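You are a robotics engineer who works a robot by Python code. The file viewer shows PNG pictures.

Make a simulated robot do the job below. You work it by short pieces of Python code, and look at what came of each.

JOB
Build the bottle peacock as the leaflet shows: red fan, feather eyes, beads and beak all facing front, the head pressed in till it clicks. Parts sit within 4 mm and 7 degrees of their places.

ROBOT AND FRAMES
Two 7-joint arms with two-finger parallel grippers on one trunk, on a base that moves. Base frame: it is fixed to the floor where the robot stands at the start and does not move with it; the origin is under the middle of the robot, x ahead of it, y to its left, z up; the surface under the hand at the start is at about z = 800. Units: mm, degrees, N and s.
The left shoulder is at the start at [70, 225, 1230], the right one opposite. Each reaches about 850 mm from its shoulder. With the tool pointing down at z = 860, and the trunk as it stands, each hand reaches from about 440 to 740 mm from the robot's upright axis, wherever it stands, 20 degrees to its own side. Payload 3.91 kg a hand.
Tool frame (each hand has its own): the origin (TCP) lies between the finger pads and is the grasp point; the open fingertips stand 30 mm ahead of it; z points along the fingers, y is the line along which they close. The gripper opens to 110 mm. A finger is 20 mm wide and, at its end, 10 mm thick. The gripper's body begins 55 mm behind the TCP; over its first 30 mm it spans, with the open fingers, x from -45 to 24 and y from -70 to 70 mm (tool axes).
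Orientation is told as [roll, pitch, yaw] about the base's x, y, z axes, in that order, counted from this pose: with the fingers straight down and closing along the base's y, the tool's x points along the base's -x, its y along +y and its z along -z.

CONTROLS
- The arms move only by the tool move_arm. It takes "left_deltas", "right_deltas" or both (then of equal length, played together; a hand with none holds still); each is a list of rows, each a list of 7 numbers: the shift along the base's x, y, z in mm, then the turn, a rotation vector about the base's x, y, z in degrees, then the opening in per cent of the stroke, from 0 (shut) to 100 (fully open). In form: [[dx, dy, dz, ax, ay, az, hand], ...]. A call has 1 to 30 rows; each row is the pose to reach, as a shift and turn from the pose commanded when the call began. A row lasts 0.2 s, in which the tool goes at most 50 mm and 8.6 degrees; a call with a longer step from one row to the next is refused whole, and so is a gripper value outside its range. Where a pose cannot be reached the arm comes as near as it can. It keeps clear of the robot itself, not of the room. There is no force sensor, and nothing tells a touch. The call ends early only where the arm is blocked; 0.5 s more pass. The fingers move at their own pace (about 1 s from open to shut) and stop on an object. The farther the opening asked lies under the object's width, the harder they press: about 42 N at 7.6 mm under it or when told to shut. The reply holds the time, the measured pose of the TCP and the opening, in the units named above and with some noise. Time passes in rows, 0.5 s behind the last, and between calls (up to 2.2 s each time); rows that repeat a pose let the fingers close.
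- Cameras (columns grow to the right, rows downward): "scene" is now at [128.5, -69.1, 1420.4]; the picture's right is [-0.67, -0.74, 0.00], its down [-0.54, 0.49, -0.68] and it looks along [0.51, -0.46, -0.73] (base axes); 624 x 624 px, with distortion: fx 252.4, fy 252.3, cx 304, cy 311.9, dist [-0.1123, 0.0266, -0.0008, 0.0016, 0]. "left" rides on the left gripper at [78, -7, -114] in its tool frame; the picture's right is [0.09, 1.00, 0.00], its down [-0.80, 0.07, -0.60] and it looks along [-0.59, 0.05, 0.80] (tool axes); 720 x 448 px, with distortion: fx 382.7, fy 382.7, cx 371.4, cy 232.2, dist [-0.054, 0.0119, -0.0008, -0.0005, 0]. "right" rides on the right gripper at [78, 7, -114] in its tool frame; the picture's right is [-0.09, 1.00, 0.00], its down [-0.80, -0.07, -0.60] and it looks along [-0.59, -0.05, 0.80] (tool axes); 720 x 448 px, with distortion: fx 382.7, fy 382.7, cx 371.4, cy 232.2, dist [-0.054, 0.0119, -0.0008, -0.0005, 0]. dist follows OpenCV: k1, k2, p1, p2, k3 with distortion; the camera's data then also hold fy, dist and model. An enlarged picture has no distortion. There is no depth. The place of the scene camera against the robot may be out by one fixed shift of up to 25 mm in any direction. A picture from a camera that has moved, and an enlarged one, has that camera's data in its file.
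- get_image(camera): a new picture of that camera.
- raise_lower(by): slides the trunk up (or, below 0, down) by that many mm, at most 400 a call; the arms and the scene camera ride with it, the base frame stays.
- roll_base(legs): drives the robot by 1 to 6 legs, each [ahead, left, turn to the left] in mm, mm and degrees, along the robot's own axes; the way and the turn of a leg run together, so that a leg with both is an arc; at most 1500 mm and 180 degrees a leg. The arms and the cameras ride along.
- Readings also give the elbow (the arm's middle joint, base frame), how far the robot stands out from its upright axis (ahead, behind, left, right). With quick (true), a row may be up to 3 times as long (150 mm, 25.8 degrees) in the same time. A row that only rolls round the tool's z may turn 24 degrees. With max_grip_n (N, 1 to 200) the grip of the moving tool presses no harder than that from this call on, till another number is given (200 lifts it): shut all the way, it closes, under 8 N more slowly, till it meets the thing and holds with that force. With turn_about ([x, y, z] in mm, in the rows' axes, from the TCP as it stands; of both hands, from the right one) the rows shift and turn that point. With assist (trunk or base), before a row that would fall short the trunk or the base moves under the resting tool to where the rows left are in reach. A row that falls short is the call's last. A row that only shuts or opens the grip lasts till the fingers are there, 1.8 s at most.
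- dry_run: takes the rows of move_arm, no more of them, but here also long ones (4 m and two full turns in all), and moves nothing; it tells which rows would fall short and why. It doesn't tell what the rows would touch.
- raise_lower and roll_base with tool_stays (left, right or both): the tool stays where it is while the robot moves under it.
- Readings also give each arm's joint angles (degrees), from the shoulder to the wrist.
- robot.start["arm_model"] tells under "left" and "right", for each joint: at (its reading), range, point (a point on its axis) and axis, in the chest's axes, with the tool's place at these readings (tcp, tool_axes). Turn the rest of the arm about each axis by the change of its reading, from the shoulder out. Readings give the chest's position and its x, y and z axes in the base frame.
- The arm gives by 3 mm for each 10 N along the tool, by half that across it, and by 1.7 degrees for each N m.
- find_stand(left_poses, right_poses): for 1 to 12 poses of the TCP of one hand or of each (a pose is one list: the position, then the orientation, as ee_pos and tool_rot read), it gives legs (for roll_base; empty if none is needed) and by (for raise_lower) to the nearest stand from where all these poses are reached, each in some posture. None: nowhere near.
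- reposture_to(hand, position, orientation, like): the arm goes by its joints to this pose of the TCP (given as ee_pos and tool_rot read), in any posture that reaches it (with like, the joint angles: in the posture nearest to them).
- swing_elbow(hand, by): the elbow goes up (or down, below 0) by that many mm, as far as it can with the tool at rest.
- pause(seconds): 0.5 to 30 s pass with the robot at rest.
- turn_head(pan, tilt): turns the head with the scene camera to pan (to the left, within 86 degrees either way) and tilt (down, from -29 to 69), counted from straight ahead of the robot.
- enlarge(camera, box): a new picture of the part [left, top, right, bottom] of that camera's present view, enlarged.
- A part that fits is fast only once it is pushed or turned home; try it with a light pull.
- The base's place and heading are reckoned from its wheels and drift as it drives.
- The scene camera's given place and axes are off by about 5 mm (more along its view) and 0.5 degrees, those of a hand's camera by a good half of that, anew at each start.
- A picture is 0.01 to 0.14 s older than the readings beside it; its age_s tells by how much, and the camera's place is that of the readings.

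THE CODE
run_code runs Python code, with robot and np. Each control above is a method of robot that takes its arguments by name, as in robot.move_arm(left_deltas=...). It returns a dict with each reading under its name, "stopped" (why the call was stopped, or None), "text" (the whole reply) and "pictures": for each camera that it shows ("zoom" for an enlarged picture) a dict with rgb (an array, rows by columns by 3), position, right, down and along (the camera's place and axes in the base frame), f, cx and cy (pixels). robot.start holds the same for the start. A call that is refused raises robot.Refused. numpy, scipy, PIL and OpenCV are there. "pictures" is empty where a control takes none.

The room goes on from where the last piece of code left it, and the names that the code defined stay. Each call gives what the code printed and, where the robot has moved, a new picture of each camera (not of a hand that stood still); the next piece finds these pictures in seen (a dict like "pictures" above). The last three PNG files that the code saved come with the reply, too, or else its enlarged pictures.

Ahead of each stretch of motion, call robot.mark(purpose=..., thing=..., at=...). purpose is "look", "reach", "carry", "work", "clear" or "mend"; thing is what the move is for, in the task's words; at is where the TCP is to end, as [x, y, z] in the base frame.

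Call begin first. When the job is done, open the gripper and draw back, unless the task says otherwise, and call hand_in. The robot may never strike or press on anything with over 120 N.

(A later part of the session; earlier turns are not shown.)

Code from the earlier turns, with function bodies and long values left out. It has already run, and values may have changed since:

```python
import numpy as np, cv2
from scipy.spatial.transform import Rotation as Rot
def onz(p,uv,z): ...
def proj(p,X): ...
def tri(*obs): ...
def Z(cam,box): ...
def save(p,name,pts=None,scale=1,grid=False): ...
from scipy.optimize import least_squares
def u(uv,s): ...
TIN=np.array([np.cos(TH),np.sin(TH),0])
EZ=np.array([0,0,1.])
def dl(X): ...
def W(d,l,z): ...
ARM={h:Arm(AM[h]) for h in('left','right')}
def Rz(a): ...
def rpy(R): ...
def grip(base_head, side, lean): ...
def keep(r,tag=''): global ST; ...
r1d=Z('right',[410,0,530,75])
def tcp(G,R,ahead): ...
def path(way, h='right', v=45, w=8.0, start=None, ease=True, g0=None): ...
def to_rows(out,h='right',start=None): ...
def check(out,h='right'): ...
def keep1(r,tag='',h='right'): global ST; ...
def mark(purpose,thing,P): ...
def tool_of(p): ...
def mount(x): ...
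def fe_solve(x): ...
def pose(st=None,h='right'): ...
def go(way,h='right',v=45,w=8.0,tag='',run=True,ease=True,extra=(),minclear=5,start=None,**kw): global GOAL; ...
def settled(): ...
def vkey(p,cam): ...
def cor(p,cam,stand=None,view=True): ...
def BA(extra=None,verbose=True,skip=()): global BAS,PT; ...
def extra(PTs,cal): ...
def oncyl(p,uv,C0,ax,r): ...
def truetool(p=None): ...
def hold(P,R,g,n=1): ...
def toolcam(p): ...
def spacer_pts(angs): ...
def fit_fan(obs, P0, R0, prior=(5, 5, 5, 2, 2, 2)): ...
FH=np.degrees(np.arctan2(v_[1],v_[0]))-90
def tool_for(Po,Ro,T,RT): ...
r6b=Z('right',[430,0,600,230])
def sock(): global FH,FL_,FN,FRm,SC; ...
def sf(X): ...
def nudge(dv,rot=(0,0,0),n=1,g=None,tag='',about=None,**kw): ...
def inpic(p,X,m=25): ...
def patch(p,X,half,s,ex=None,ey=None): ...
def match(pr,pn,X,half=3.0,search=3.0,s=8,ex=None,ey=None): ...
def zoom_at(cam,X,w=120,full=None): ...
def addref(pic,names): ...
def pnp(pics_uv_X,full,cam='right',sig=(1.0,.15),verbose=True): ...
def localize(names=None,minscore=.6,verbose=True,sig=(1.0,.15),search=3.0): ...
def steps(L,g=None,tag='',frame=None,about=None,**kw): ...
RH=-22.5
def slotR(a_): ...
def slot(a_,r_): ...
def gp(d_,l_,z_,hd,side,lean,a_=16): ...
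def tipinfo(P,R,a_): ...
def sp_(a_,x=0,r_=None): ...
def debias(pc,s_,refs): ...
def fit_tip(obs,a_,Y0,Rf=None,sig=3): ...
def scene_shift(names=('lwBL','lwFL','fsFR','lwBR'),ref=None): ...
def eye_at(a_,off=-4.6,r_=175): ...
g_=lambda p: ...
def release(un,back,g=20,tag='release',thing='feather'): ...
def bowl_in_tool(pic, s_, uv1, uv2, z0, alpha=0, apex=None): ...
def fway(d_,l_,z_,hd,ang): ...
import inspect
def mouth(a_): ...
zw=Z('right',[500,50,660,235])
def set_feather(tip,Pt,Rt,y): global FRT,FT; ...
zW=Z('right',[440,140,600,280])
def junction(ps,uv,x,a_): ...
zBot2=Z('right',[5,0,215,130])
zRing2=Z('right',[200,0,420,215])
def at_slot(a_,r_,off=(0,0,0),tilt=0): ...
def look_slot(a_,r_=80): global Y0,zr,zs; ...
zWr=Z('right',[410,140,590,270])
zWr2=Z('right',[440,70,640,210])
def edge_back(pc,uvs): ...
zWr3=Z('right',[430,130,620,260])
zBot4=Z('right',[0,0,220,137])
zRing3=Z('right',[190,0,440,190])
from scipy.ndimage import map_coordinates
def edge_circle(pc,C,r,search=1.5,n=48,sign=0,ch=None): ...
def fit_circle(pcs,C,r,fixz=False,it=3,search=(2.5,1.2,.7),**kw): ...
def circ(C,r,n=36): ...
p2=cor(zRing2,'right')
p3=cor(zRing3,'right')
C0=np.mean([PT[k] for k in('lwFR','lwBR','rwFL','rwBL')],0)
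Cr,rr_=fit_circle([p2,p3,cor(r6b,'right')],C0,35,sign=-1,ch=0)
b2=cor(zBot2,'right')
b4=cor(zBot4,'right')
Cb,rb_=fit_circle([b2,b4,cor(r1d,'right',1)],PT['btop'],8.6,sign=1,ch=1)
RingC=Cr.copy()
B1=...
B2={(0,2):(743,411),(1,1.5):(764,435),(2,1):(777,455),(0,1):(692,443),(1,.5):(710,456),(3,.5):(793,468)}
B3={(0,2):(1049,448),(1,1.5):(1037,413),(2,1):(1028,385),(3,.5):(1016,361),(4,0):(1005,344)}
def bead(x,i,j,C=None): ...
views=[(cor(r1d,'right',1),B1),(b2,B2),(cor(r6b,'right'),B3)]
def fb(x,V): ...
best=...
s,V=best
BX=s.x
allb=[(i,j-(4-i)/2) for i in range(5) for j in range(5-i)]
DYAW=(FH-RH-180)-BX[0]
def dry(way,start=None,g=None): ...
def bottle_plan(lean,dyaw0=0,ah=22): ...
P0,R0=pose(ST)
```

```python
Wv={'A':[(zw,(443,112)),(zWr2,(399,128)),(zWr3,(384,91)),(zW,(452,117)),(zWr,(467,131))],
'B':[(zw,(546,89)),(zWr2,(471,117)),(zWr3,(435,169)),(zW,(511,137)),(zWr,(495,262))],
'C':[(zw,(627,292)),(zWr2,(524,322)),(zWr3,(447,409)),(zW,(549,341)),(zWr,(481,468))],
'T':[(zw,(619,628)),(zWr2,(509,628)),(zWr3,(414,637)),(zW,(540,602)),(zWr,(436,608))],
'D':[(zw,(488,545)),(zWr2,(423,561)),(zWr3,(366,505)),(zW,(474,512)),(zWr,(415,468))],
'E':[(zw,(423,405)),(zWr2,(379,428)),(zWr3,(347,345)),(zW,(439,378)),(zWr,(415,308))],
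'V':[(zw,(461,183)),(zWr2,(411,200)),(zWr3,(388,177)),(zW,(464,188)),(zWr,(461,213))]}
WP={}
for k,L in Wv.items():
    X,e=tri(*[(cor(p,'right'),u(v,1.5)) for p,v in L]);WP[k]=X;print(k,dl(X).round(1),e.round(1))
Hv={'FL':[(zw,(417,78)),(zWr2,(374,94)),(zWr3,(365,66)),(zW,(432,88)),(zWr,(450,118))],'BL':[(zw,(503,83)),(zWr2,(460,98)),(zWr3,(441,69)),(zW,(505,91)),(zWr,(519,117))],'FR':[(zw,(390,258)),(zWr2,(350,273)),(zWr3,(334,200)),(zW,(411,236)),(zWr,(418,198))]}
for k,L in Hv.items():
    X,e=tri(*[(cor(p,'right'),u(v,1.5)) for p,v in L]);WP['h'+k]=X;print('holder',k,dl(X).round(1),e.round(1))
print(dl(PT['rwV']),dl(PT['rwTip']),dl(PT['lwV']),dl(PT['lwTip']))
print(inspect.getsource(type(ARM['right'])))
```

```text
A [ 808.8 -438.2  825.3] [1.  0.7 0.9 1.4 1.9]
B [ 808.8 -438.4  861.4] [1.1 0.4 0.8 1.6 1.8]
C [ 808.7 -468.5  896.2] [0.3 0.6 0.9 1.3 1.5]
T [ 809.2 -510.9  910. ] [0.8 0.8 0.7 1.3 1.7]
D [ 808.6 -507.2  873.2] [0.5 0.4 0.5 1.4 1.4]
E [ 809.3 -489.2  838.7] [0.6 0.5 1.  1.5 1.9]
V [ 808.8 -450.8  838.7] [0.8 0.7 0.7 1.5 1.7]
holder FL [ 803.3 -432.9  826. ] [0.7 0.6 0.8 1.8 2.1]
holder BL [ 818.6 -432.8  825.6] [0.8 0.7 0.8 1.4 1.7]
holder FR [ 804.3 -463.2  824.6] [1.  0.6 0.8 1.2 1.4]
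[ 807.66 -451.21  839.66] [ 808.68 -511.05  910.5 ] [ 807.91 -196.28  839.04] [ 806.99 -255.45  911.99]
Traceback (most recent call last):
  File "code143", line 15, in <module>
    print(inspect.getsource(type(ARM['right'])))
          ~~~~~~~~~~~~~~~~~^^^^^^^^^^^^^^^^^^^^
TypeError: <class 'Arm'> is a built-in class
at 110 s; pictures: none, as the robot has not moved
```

```python
def dryz(way,dz,start=None):
    st0=start or pose(ST);w2=[(P-EZ*dz,R,g) for P,R,g in way]
    t=robot.dry_run(right_deltas=to_rows(w2,start=st0))['text'];return t.replace('right hand would fall short: ','').split('; with assist')[0][:200]
P0,R0=pose(ST)
for dz in (-100,0,60,120,180):
  for lean in (15,0,-12):
    Rk,Rl,Pk,Pl=bottle_plan(lean)
    way=[(P0+EZ*55,R0,20),(W(620,-365,1085),R0,40),(Pk-Rk[:,2]*30,Rk,40),(Pk,Rk,40),(Pk+EZ*20,Rk,0),((Pk*.7+Pl*.3)+EZ*38,Rz(DYAW*.3)@Rk,0),(Pl+EZ*25,Rl,0),(Pl,Rl,0),(Pl+EZ*100,Rl,0)]
    print(dz,lean,dryz(way,dz))
```

```text
-100 15 row 1, 2, 3, 4, 5, 6, 7, 9 (row 1: joint 2, 7 at its end (1 is at the shoulder); short by 40.0 mm and 0.0 degrees; another posture of the arm reaches the last pose
-100 0 row 1, 2, 3, 4, 5, 6, 7, 9 (row 1: joint 2, 7 at its end (1 is at the shoulder); short by 40.0 mm and 0.0 degrees; another posture of the arm reaches the last pose
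-100 -12 row 1, 2, 3, 4, 5, 6, 7, 8, 9 (row 1: joint 2, 7 at its end (1 is at the shoulder); short by 40.0 mm and 0.0 degrees; another posture of the arm reaches the last pose
0 15 row 3, 4, 5, 6 (row 3: joint 2, 5 at its end (1 is at the shoulder); short by 107.0 mm and 12.0 degrees; another posture of the arm reaches the last pose
0 0 row 3, 4, 5, 6, 7 (row 3: joint 2, 5, 7 at its end (1 is at the shoulder); short by 109.0 mm and 7.0 degrees; another posture of the arm reaches the last pose
0 -12 row 3, 4, 5, 6, 7, 8, 9 (row 3: joint 2, 7 at its end (1 is at the shoulder); short by 139.0 mm and 14.0 degrees; another posture of the arm reaches the last pose
60 15 row 3, 4, 5, 6 (row 3: joint 2, 5 at its end (1 is at the shoulder); short by 78.0 mm and 8.0 degrees; another posture of the arm reaches the last pose
60 0 row 3, 4, 5, 6, 7 (row 3: joint 2, 5, 7 at its end (1 is at the shoulder); short by 85.0 mm and 5.0 degrees; another posture of the arm reaches the last pose
60 -12 row 3, 4, 5, 6, 7 (row 3: joint 2, 7 at its end (1 is at the shoulder); short by 94.0 mm and 9.0 degrees; another posture of the arm reaches the last pose
120 15 every row is in reach
120 0 every row is in reach
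120 -12 every row is in reach
180 15 every row is in reach
180 0 every row is in reach
180 -12 every row is in reach
at 110 s; pictures: scene
```

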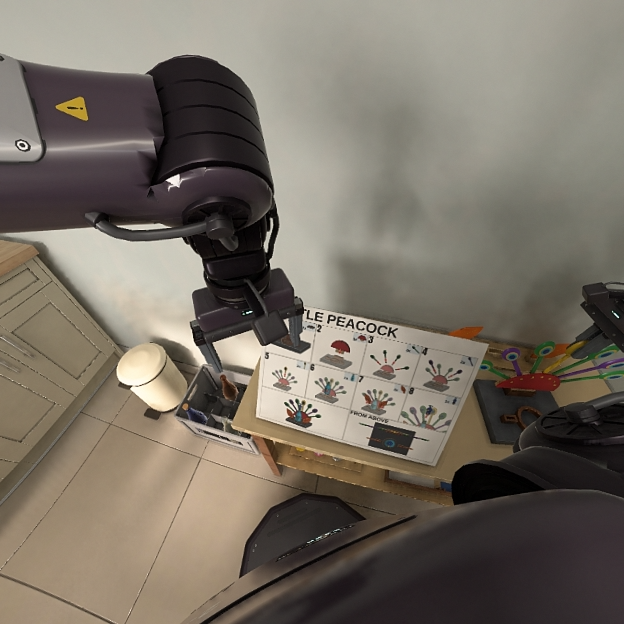

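```python
WR0=W(811.2,-448.0,807.8);WL0=W(811.2,-193.1,807.8)
SR=np.mean([PT[k] for k in('rwFR','rwFL','rwBL','rwBR')],0);SL=np.mean([PT[k] for k in('lwFR','lwFL','lwBL','lwBR')],0);SR[2]=SL[2]=823.0
def wing_tool(O,hd,lean=-12,G=(0,-11,58),ah=18):
    R=grip(hd,1,lean);return tcp(O+Rz(hd)@np.array(G,float),R,ah),R
def rw_way(lean):
    Pk,Rk=wing_tool(WR0,RH,lean);Pl,Rl=wing_tool(SR,FH,lean)
    return [(W(700,-480,1120),Rk,20),(W(800,-480,1050),Rk,20),(Pk+EZ*50,Rk,20),(Pk,Rk,20),(Pk+EZ*40,Rk,0),(W(790,-490,1110),Rk,0),(W(620,-480,1110),Rl,0),(Pl+EZ*100,Rl,0),(Pl+EZ*25,Rl,0),(Pl,Rl,0),(Pl+EZ*80,Rl,20)]
def lw_way(lean):
    Pk,Rk=wing_tool(WL0,RH,lean);Pl,Rl=wing_tool(SL,FH-180,lean)
    return [(W(640,-400,1110),Rk,20),(W(780,-250,1090),Rk,20),(Pk+EZ*50,Rk,20),(Pk,Rk,20),(Pk+EZ*40,Rk,0),(W(770,-220,1100),Rk,0),(W(720,-230,1130),Rz(-60)@Rk,0),(W(660,-250,1130),Rz(-120)@Rk,0),(W(595,-280,1110),Rl,0),(Pl+EZ*25,Rl,0),(Pl,Rl,0),(Pl+EZ*80,Rl,20)]
def hd_way():
    Rk=Rz(-90)@grip(RH,1,0);Rl=Rz(-90)@grip(FH,1,0);Pk=W(717,92.5,875);Pl=np.r_[RingC[:2],1030]
    return [(W(600,-280,1110),Rz(-150)@grip(RH,1,0),40),(W(720,-100,1110),Rk,40),(W(717,92,1000),Rk,40),(Pk,Rk,40),(W(717,92,1000),Rk,0),(W(700,-150,1130),Rk,0),(Pl+EZ*90,Rl,0),(Pl,Rl,0)]
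Rk,Rl,Pk,Pl=bottle_plan(0)
pre=[(Pl+EZ*60,Rl,20)]
for dz in (0,40,80,120):
    print('dz',dz)
    for lean in (-12,):
        print('  RW',dryz(pre+rw_way(lean),dz))
        print('  LW',dryz(pre+lw_way(lean),dz))
    print('  HD',dryz(pre+hd_way(),dz))
```

```text
dz 0
  RW every row is in reach
  LW every row is in reach
  HD row 8 (row 8: joint 2, 5 at its end (1 is at the shoulder); short by 13.0 mm and 0.0 degrees; another posture of the arm reaches the last pose
dz 40
  RW row 5 (row 5: joint 1 at its end (1 is at the shoulder); short by 23.0 mm and 0.0 degrees; another posture of the arm reaches the last pose
  LW every row is in reach
  HD every row is in reach
dz 80
  RW row 4, 5, 6 (row 4: joint 1 at its end (1 is at the shoulder); short by 11.0 mm and 0.0 degrees; another posture of the arm reaches the last pose
  LW every row is in reach
  HD row 5 (row 5: joint 1, 2 at its end (1 is at the shoulder); short by 27.0 mm and 0.0 degrees; another posture of the arm reaches the last pose
dz 120
  RW row 4, 5, 6, 7 (row 4: joint 1 at its end (1 is at the shoulder); short by 54.0 mm and 0.0 degrees; another posture of the arm reaches the last pose
  LW every row is in reach
  HD row 5, 6 (row 5: joint 1, 2 at its end (1 is at the shoulder); short by 65.0 mm and 0.0 degrees; another posture of the arm reaches the last pose
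at 110 s; pictures: scene
```

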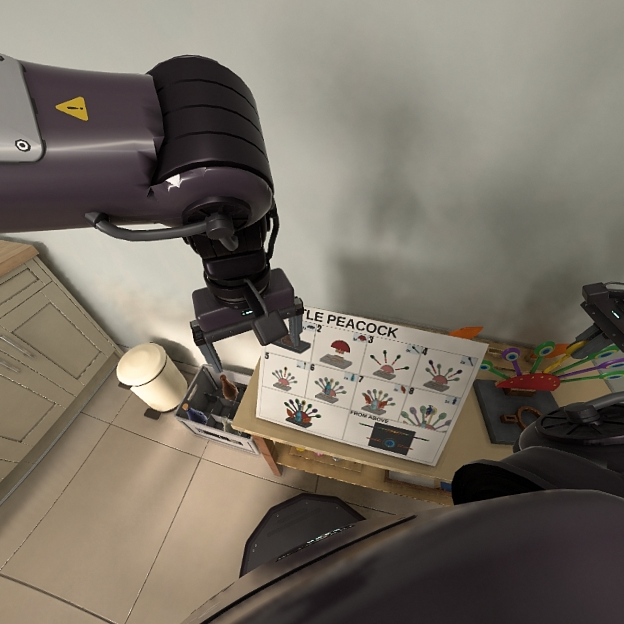

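```python
P0,R0=pose(ST)
mark('clear','yellow feather',P0+EZ*134)
r=steps([(0,0,4.0,0,0,0,0),(0,0,4.0,0,0,0,24)],frame=np.eye(3),tag='open')
r=robot.raise_lower(by=130);keep(r,'trunk up')
zs=Z('scene',[450,330,624,504]);save(zs,'b.png',scale=1.5)
Rk,Rl,Pk,Pl=bottle_plan(0)
P0,R0=pose(ST)
wayB=[(W(600,-356,1130),Rz(-5)@R0,34),(Pk+EZ*70,Rk,42),(Pk+EZ*30,Rk,42),(Pk+EZ*2,Rk,42)]
go(wayB+[(Pk+EZ*20,Rk,0),((Pk*.7+Pl*.3)+EZ*38,Rz(DYAW*.3)@Rk,0),(Pl+EZ*25,Rl,0),(Pl,Rl,0)],run=False,start=(P0,R0))
```

```text
open stopped: None t 111.1 dl [ 677.83 -363.58 1042.5 ] [0.2, 0.3, -105.0] gap 26.6 q [26.0, 140.8, -67.3, 104.8, -49.6, 35.8, -161.9] elbow [ 405. -307. 1432.] chest z 1230.1
   asked [0. 0. 4.] [0. 0. 0.] read [-1.2  0.3  0.9] [ 0.61 -0.06 -0.  ] dq [ 0.   0.1  0.  -0.3 -0.2  0.9 -0.3]
trunk up stopped: None | t 113.2 | base [167.8, -19.3, 15.2] chest [168.2, -23.5, 1359.7]
   left [535.7, 26.6, 1252.8] [0.1, 0.2, 15.2] gap 110.2 q [129.2, 6.3, -99.5, 102.7, -75.8, 36.9, -172.2] elbow dl [ 252.62  415.5  1549.1 ]
   right [487.0, -597.7, 1172.1] [0.2, 0.3, -105.1] gap 26.6 q [26.3, 140.7, -67.4, 104.8, -49.9, 35.6, -162.1] elbow dl [ 404.15 -308.85 1562.8 ]
19 rows ({'back': (164, 0), 'side': (214, 3), 'leaf': (134, 9), 'table': (146, 6)}, array([ 42., 126., -99., 108., -35.,  12., -74.]), 0.0)
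DRY right hand would fall short: row 4, 5, 6 (row 4: joint 2 at its end (1 is at the shoulder); short by 10.0 mm and 0.0 degrees; another posture of the arm reaches the last pose; with assist the robot looks for a place from which the rows are in reach)
at 113 s; pictures: scene, right, left, b.png
```

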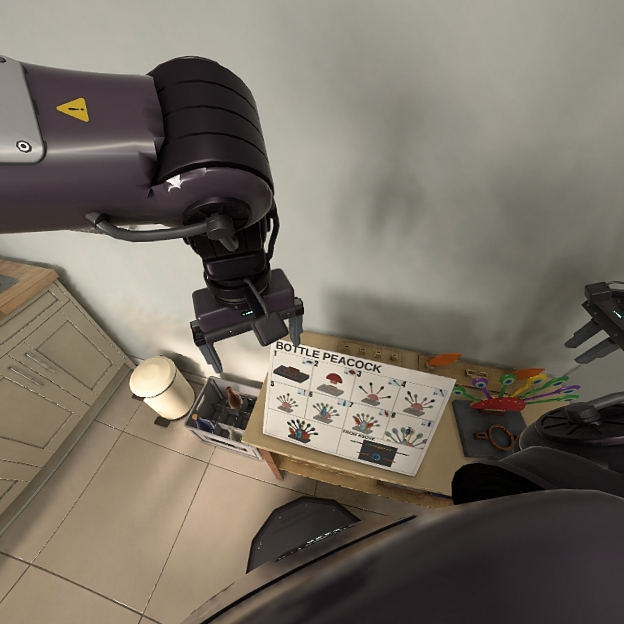

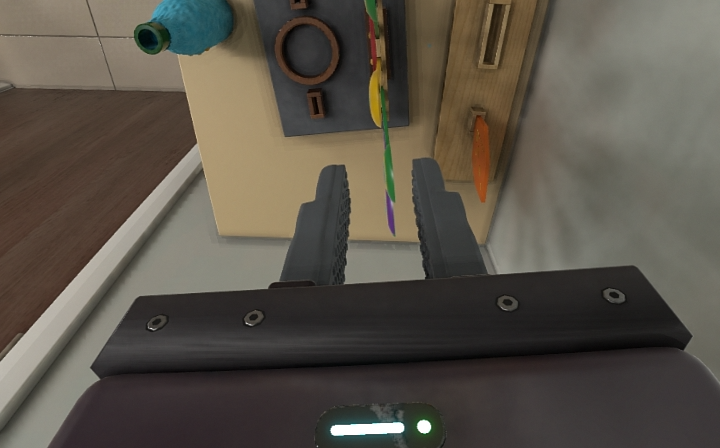

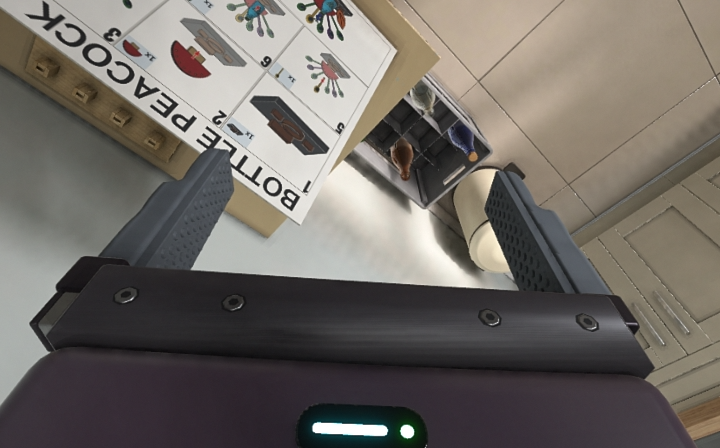

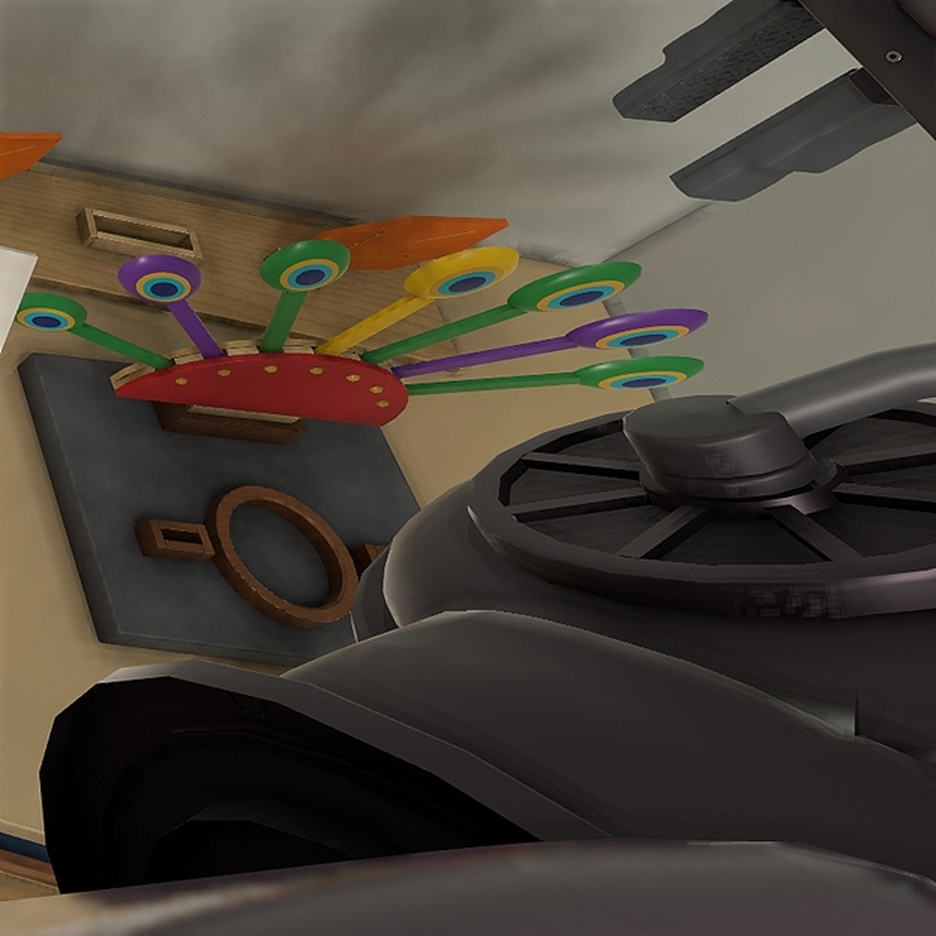

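```python
wayB=[(W(615,-360,1125),Rz(-3)@R0,30),(W(555,-352,1040),Rk,40),(Pk+EZ*42+TIN*10,Rk,42),(Pk+EZ*25,Rk,42),(Pk+EZ*2,Rk,42)]
for P,R,g in path(wayB,start=(P0,R0)): print(dl(P).round(0),sf(P).round(0))
go(wayB+[(Pk+EZ*20,Rk,0),((Pk*.7+Pl*.3)+EZ*38,Rz(DYAW*.3)@Rk,0),(Pl+EZ*25,Rl,0),(Pl,Rl,0)],run=False,start=(P0,R0))
```

```text
[ 660. -364. 1159.] [-21.   1. 313.]
[ 627. -361. 1134.] [-54.   9. 289.]
[ 600. -358. 1104.] [-81.  15. 258.]
[ 576. -355. 1070.] [-104.   22.  224.]
[ 551. -351. 1038.] [-128.   28.  192.]
[ 516. -347. 1016.] [-162.   38.  170.]
[ 492. -345.  985.] [-186.   43.  140.]
[ 492. -345.  966.] [-186.   43.  121.]
19 rows ({'back': (161, 0), 'side': (207, 18), 'leaf': (134, 9), 'table': (138, 6)}, array([  58.,  128., -104.,  106.,  -46.,    8.,  -81.]), 0.0)
at 113 s; pictures: scene
```

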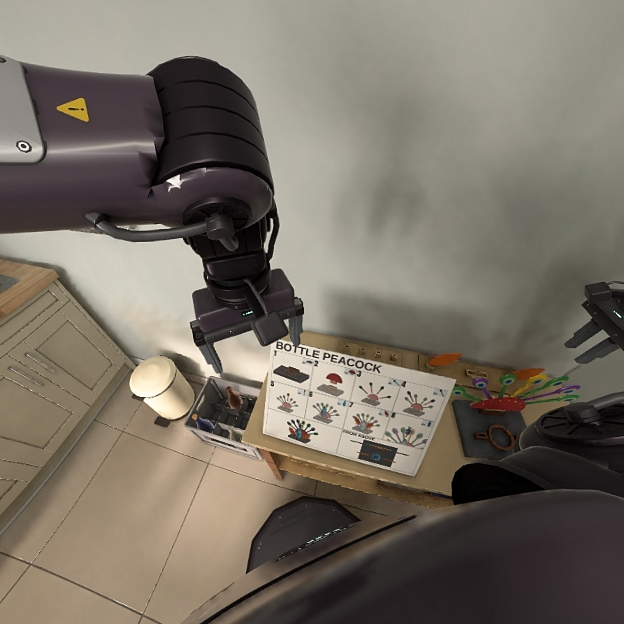

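```python
mark('reach','bottle',Pk)
r=go(wayB,tag='to bottle',start=(P0,R0),v=42)
if r:
    rBk=robot.get_image(camera='right')['pictures']['right']
    zg=Z('right',[250,20,510,290]);save(zg,'a.png',scale=1.5)
```

```text
8 rows ({'back': (160, 0), 'side': (224, 7), 'leaf': (141, 7), 'table': (132, 7)}, array([  46.,  134., -117.,  123.,  -24.,   -0., -160.]), 0.0)
to bottle stopped: None t 115.8 dl [ 489.66 -344.11  965.4 ] [-0.4, -0.3, -114.9] gap 46.7 q [30.3, 129.7, -113.0, 123.6, -12.1, 0.3, -154.7] elbow [ 423. -342. 1512.] chest z 1361.2
   miss [-2.07  0.46 -1.  ] [-0.28  0.41  0.42]
at 116 s; pictures: scene, right, a.png
```

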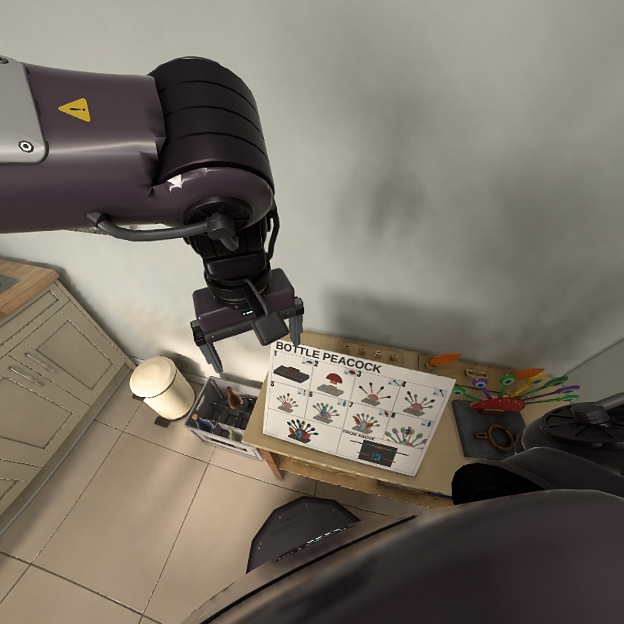

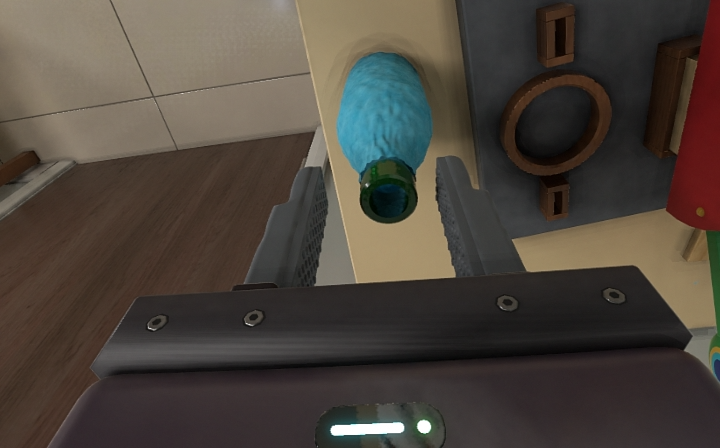

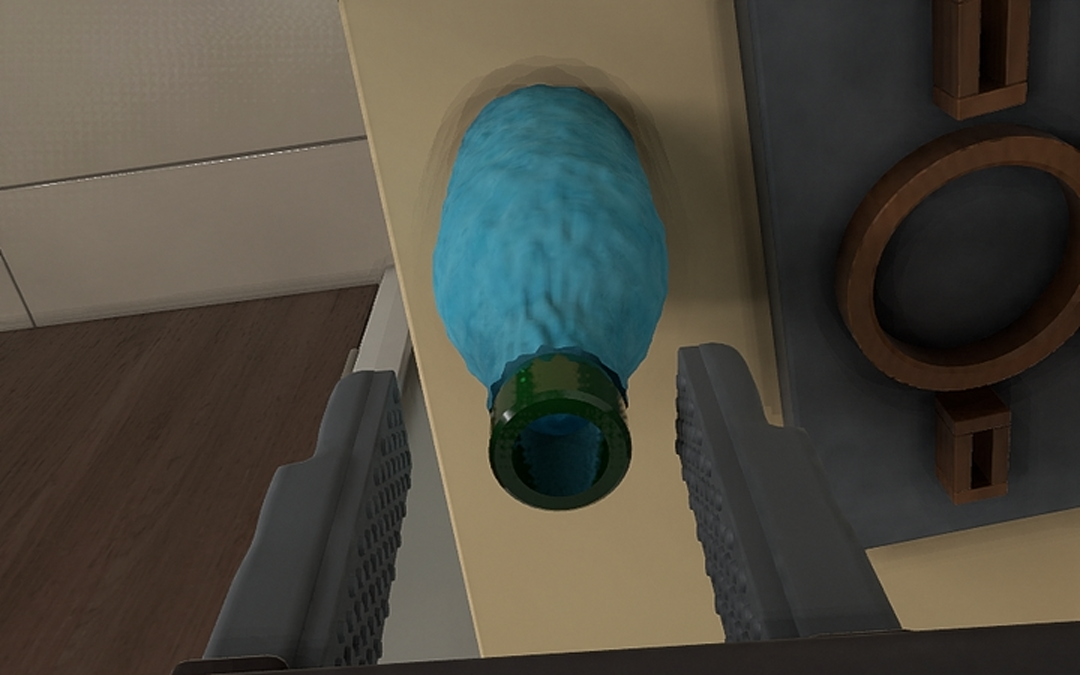

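```python
zc_=Z('right',[470,0,720,235]);save(zc_,'b.png',scale=2)
A4={'lwFR':(957,120),'lwBR':(1025,103),'rwFL':(952,424),'rwBL':(1011,412),'rwFR':(953,504),'rwBR':(1007,494)}
zm=Z('right',[340,150,440,230]);
pc=cor(zm,'right',view=False)
Cm,rm_=fit_circle([pc],Cb,7.87,fixz=True,sign=1,ch=1)
save(zm,'a.png',pts=proj(pc,circ(Cm,rm_)+circ(Cm-EZ,11.6)),scale=1.5)
pnp([(zg,u(v,1.5),PT[k]) for k,v in A4.items()]+[(zm,proj(pc,Cm)[0],Cb)]*3,zg,sig=(2,.2))
Pt,Rt=truetool(zg);print('tool',dl(Pt),'top in tool',(Cb-Pt)@Rt,'axis in tool',Rt.T@EZ,'yaw err',np.degrees(Rot.from_matrix(Rt@Rk.T).as_rotvec()))
```

```text
circle [ 492.33 -343.75  949.4 ] sf [-185.4    43.56  103.98] r 8.01 n 48 med res 0.11
pnp [-0.16 -0.08  0.54] [-0.11  0.12 -0.14] res(mrad) [0.38 0.57 2.95 1.26 0.43 1.   0.01 0.01 0.01]
tool [ 488.75 -343.22  964.99] top in tool [-1.1   3.11 15.58] axis in tool [-0.01 -0.01 -1.  ] yaw err [-0.28  0.46  0.26]
at 116 s; pictures: b.png, a.png
```

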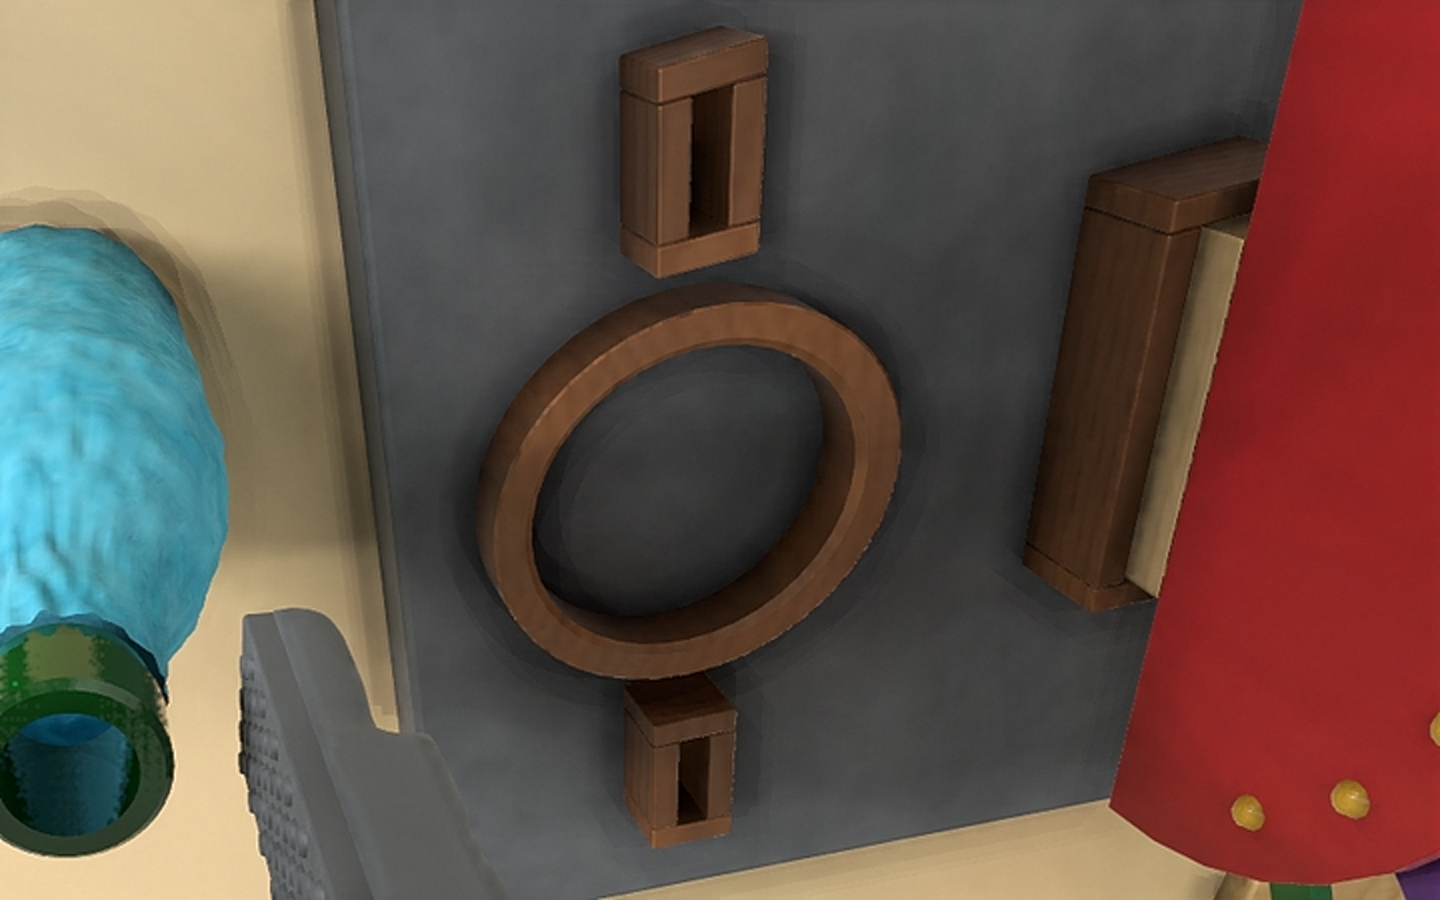

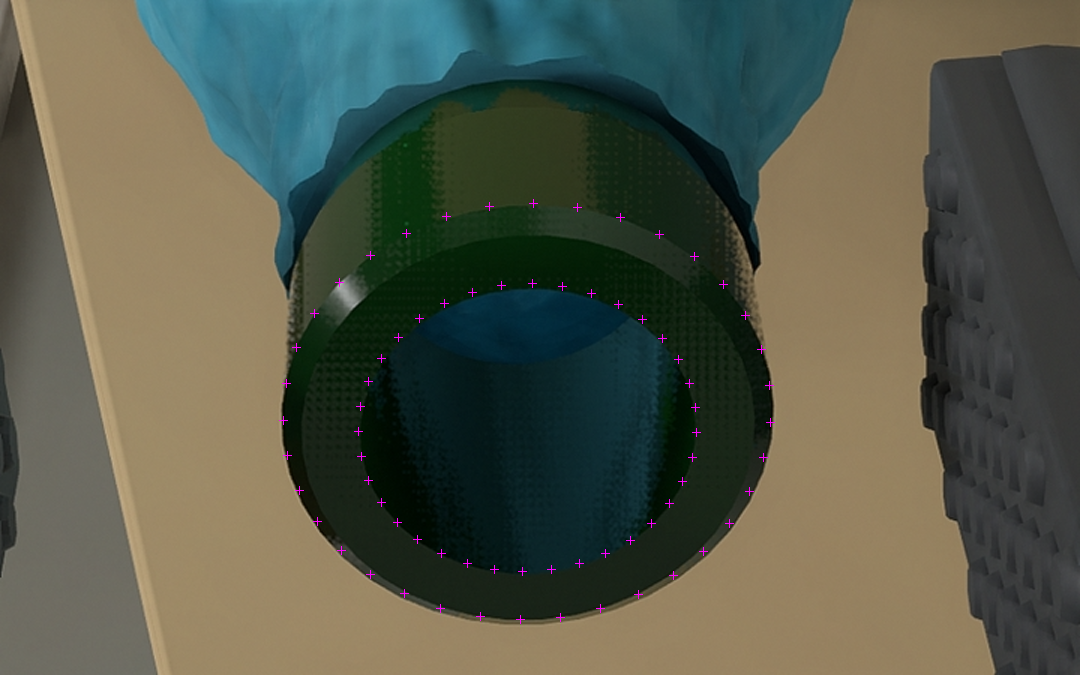

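```python
D=Rt@np.array([-1.1,3.0,1.0]);mark('reach','bottle',pose(ST)[0]+D)
r=steps([(*D,0,0,0,32),(*D,0,0,0,0)],frame=np.eye(3),tag='grip bottle',max_grip_n=35)
rBk2=robot.get_image(camera='right')['pictures']['right']
zg=Z('right',[250,20,510,290]);save(zg,'a.png',scale=1.5)
zm=Z('right',[330,150,430,230]);pc=cor(zm,'right',view=False)
Cm,rm_=fit_circle([pc],Cb,7.87,fixz=True,sign=1,ch=1)
Pt,Rt=truetool(zg);print('tool',dl(Pt),'top in tool',(Cm-Pt)@Rt)
save(zm,'b.png',pts=proj(pc,circ(Cm,rm_)+circ(Cm-EZ,11.6)),scale=1.5)
```

```text
grip bottle stopped: None t 117.1 dl [ 492.45 -343.28  965.6 ] [-0.4, -0.2, -115.0] gap 23.1 q [30.3, 129.5, -112.3, 123.1, -12.5, 0.9, -154.3] elbow [ 423. -344. 1511.] chest z 1361.7
   asked [ 2.24 -2.27 -1.01] [0. 0. 0.] read [ 2.9 -0.3  0.2] [ 0.09 -0.04 -0.1 ] dq [ 0.  -0.2  0.7 -0.5 -0.4  0.6  0.4]
circle [ 493.16 -344.15  949.4 ] sf [-184.62   43.05  103.98] r 8.12 n 45 med res 0.12
tool [ 493.26 -343.27  965.15] top in tool [-0.82 -0.01 15.75]
at 117 s; pictures: scene, right, a.png, b.png
```

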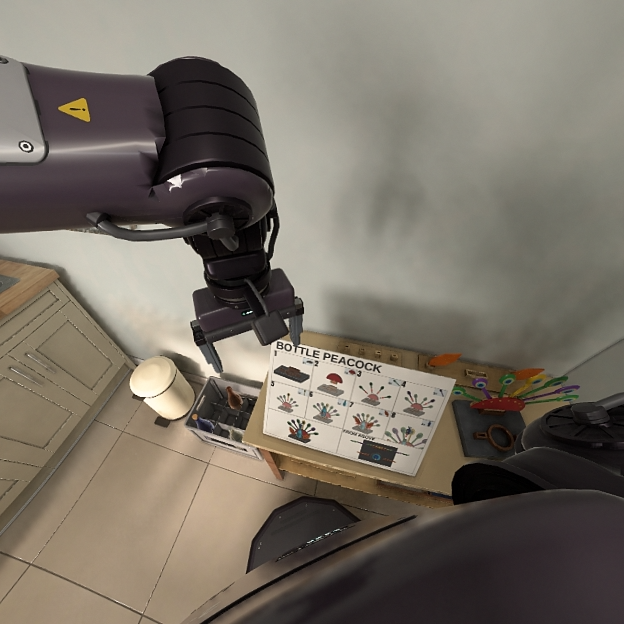

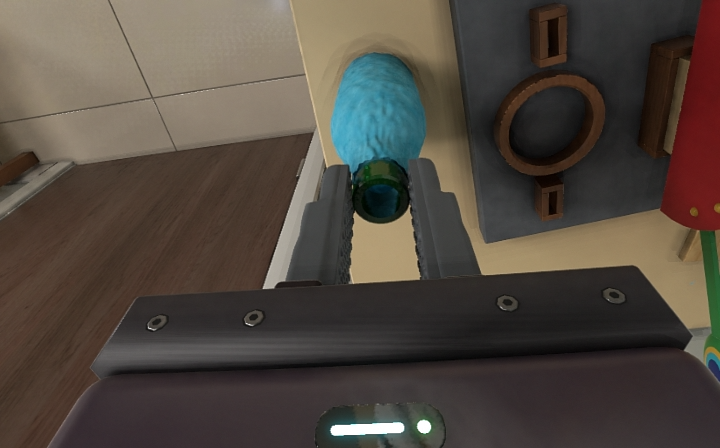

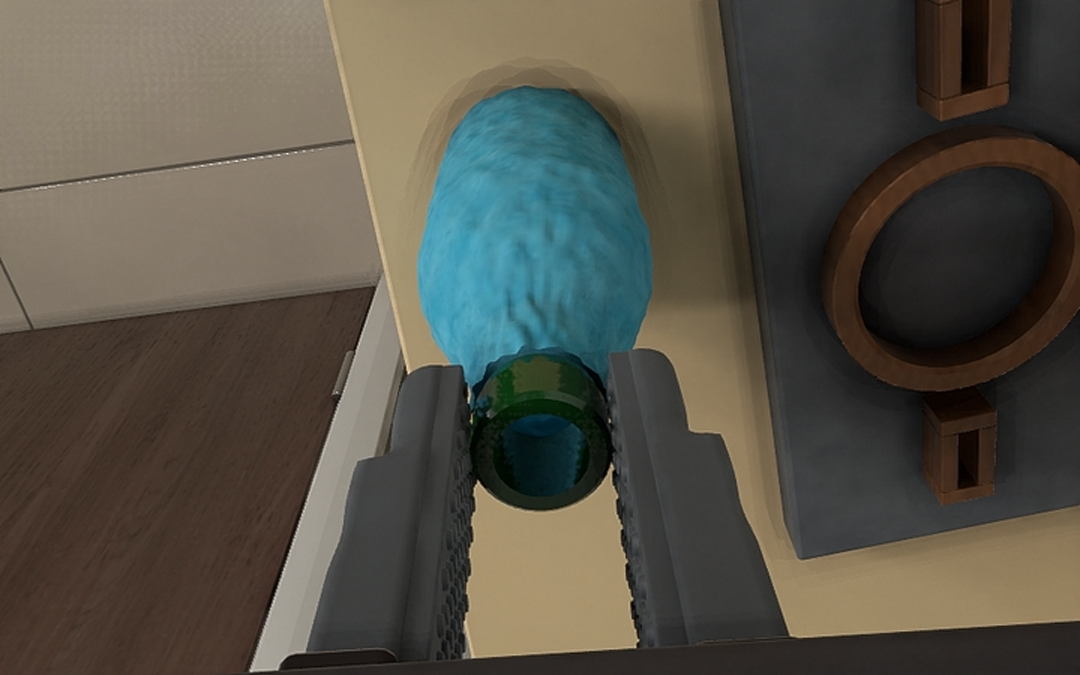

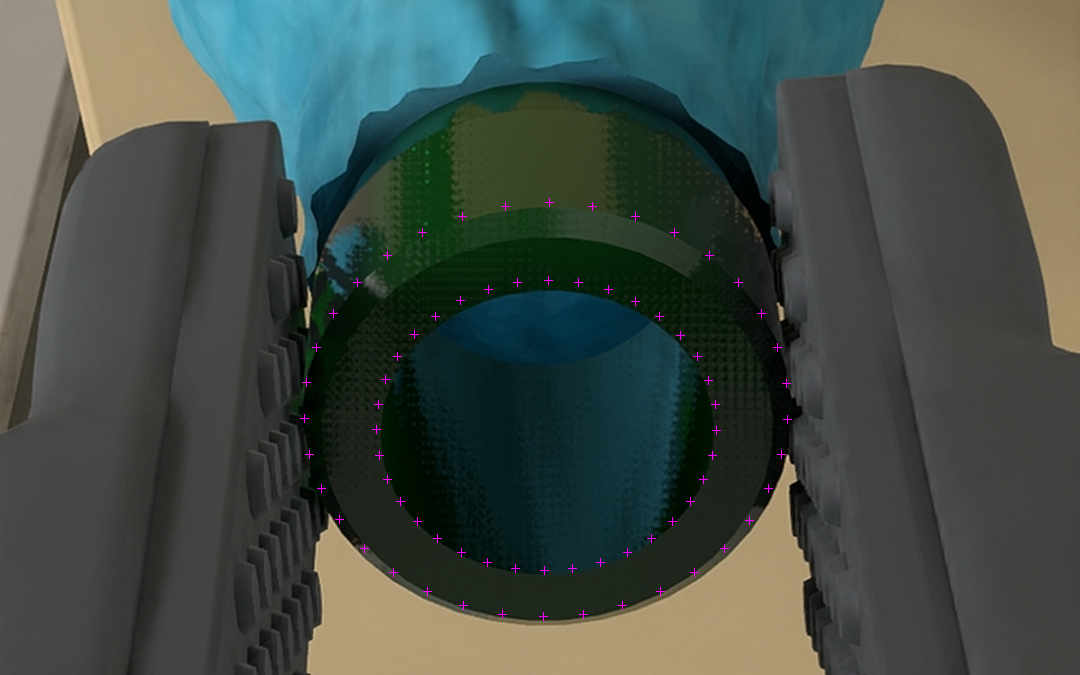

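```python
P0,R0=pose(ST);BT=np.array([-1.1,0,15.7]);BAX=np.array([0,0,1.]);BB=BT+BAX*149.4
Rpl=Rz(DYAW)@Rk   # nominal upright tool, beads turned to the front
def b_at(C,zb,R): return (np.r_[C[:2],zb]-R@BB,R,0)
way=[(P0+EZ*26,R0,0),b_at(Cb*.72+RingC*.28,850,Rz(DYAW*.3)@Rk),b_at(RingC,851,Rpl),b_at(RingC,845,Rpl)]
for P,R,g in path(way,start=(P0,R0),v=35): print(dl(P).round(0),'foot',sf(P+R@BB).round(0),rpy(R).round(0) if hasattr(rpy(R),'round') else rpy(R))
mark('carry','bottle',way[-1][0])
r=go(way,tag='bottle to ring',start=(P0,R0),v=35)
if r:
    rBr=robot.get_image(camera='right')['pictures']['right']
    zr=Z('right',[250,0,510,162]);save(zr,'a.png',scale=2)
    zs=zoom_at('scene',RingC,w=70);save(zs,'b.png',scale=1.5)
```

```text
[ 492. -343.  985.] foot [-187.   43.  -26.] [  -0.   -0. -115.]
[ 501. -345.  998.] foot [-179.   40.  -13.] [  -0.   -0. -121.]
[ 511. -348. 1005.] foot [-168.   36.   -5.] [  -0.   -0. -129.]
[ 521. -351. 1013.] foot [-158.   32.    3.] [  -0.   -0. -137.]
[ 533. -354. 1015.] foot [-148.   28.    5.] [   0.    0. -145.]
[ 544. -357. 1015.] foot [-137.   23.    5.] [   0.    0. -153.]
[ 556. -360. 1015.] foot [-125.   19.    5.] [   0.    0. -161.]
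[ 567. -363. 1016.] foot [-114.   14.    5.] [   0.    0. -169.]
[ 579. -366. 1016.] foot [-103.   10.    5.] [   0.    0. -177.]
[ 591. -369. 1016.] foot [-92.   6.   5.] [  0.   0. 175.]
[ 602. -372. 1016.] foot [-81.   1.   6.] [  0.   0. 167.]
[ 606. -372. 1010.] foot [-78.   0.  -0.] [  0.   0. 165.]
12 rows ({'back': (164, 11), 'side': (226, 11), 'leaf': (136, 3), 'table': (151, 0)}, array([ 42., 128., -97., 109., -38.,  13., -75.]), 0.0)
bottle to ring stopped: None t 119.9 dl [ 608.17 -374.14 1009.9 ] [0.4, 0.0, 165.0] gap 23.0 q [40.5, 129.0, -95.9, 109.3, -37.0, 13.2, -74.4] elbow [ 412. -356. 1495.] chest z 1360.0
   miss [ 2.58 -1.77 -0.2 ] [-0.4  -0.05 -0.09]
at 120 s; pictures: scene, right, a.png, b.png
```

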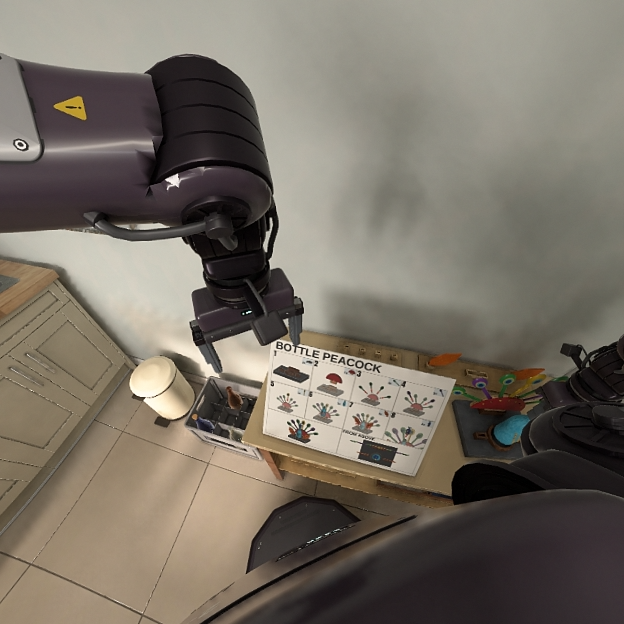

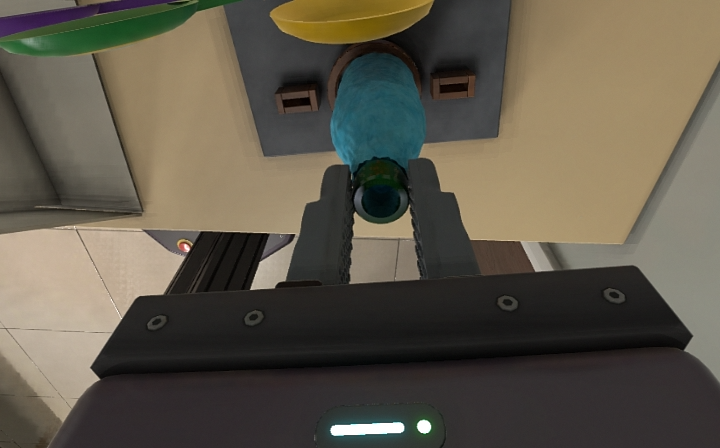

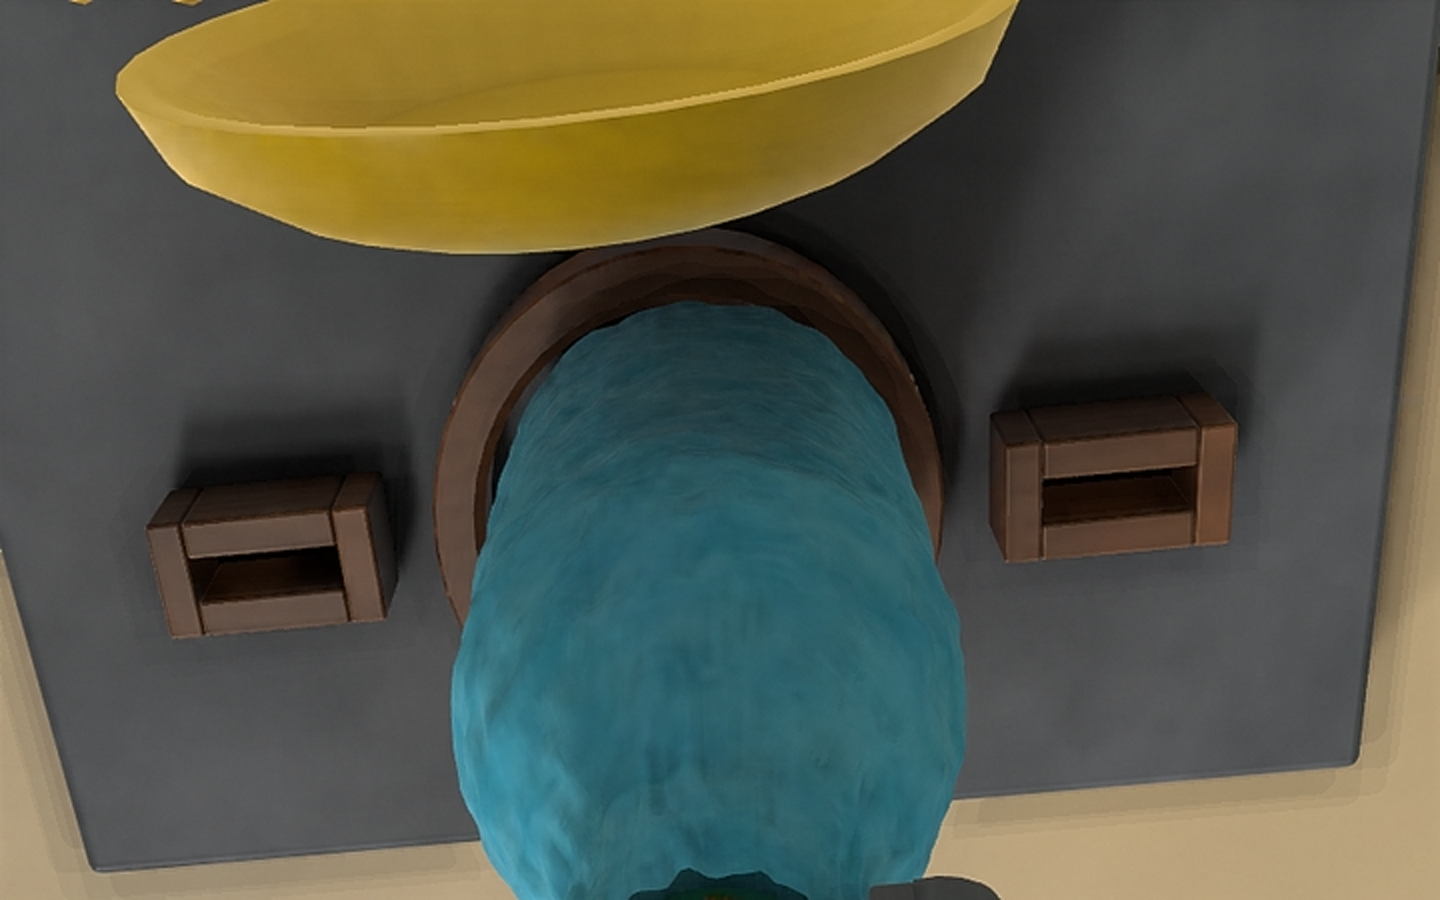

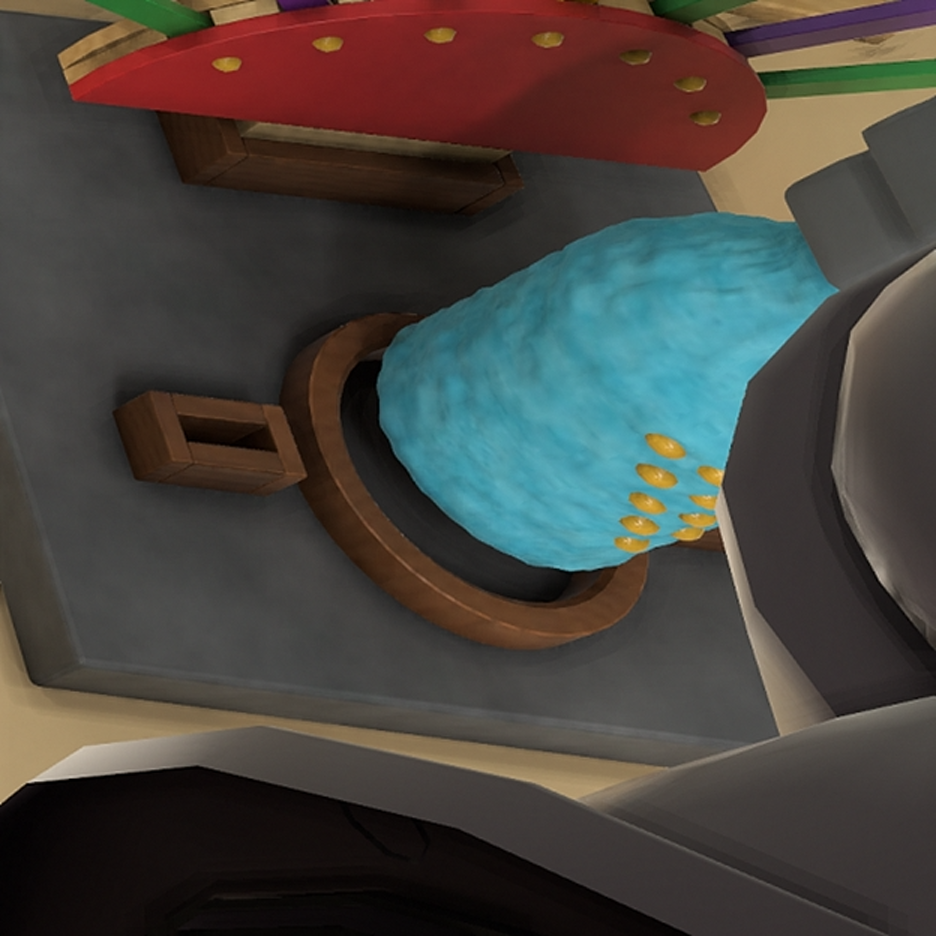

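```python
A5={'lwBL':(148,526),'lwBR':(367,504),'lwFL':(172,638),'lwFR':(385,620),'rwBL':(1006,447),'rwBR':(1236,423),'rwFL':(1005,562),'rwFR':(1229,543),'pFR':(1357,764)}
pnp([(zr,u(v,2),PT[k]) for k,v in A5.items()],zr,sig=(2,.15))
Pt,Rt=truetool(zr);print('tool',dl(Pt))
# did the bottle shift in the grip?
def sil(p):
    im=p['rgb'].astype(float);m=(im[...,2]>im[...,0]*1.5)&(im[...,1]>im[...,0]*1.4);m[150:]=False;m[:,:300]=False;m[:,450:]=False
    ys,xs=np.nonzero(m);return [round(float(xs[(ys>=a)&(ys<a+12)].mean()),2) for a in (56,70,90,110,130)],round(float(np.mean([ys[xs==x].min() for x in range(368,386)])),2)
print(sil(rBk2),sil(rBr))
foot=Pt+Rt@BB;print('foot rel ring',(foot-RingC)@FRm,'top',(Pt+Rt@BT-RingC)@FRm)
psc=debias(cor(zs,'scene'),1.5,[((147,391),PT['lwBL']),((172,461),PT['lwFL']),((305,476),PT['lwFR']),((279,405),PT['lwBR']),((524,187),PT['fsFR'])])
BS={(0,-2):(664,446),(1,-1.5):(656,476),(2,-1):(647,503),(3,-.5):(639,524),(4,0):(631,544),(0,-1):(712,476)}
def fb2(x):
    X=BX.copy();X[0]=x[0];X[3]=BX[3]+foot[2]-800+x[3];C=foot+FRm@np.array([x[1],x[2],0])
    return np.r_[np.concatenate([(proj(psc,bead(X,*k,C))[0]-u(v,1.5)) for k,v in BS.items()])/.7,x[1:]/1.0]
s=least_squares(fb2,[-172,0,0,0]);print('beads',s.x.round(2),'target',FH-RH-180,np.sqrt((s.fun**2).mean()).round(2))
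save(zs,'b.png',pts=proj(psc,circ(foot+EZ*3,26)+circ(RingC,29)),scale=1.5)
save(zr,'a.png',pts=proj(cor(zr,'right'),circ(foot+EZ*3,26)+circ(RingC,29)),scale=2)
```

```text
pnp [-1.97 -0.49 -0.16] [ 0.1  -0.1   0.06] res(mrad) [0.47 1.15 0.49 1.05 0.7  0.76 0.15 1.12 1.45]
tool [ 608.07 -374.17 1009.45]
([376.87, 377.33, 377.58, 378.0, 377.67], 53.78) ([376.98, 376.82, 377.5, 378.04, 377.54], 53.89)
foot rel ring [ 2.35 -2.43  7.46] top [  2.22  -2.14 156.85]
  bias px [-1.15  0.35] scatter [[-1.2, -0.1], [-0.3, 0.3], [0.2, -0.3], [0.1, -0.4], [1.2, 0.5]]
beads [-171.82    1.5     0.02   -0.44] target -172.4051358084925 1.99
at 120 s; pictures: b.png, a.png
```

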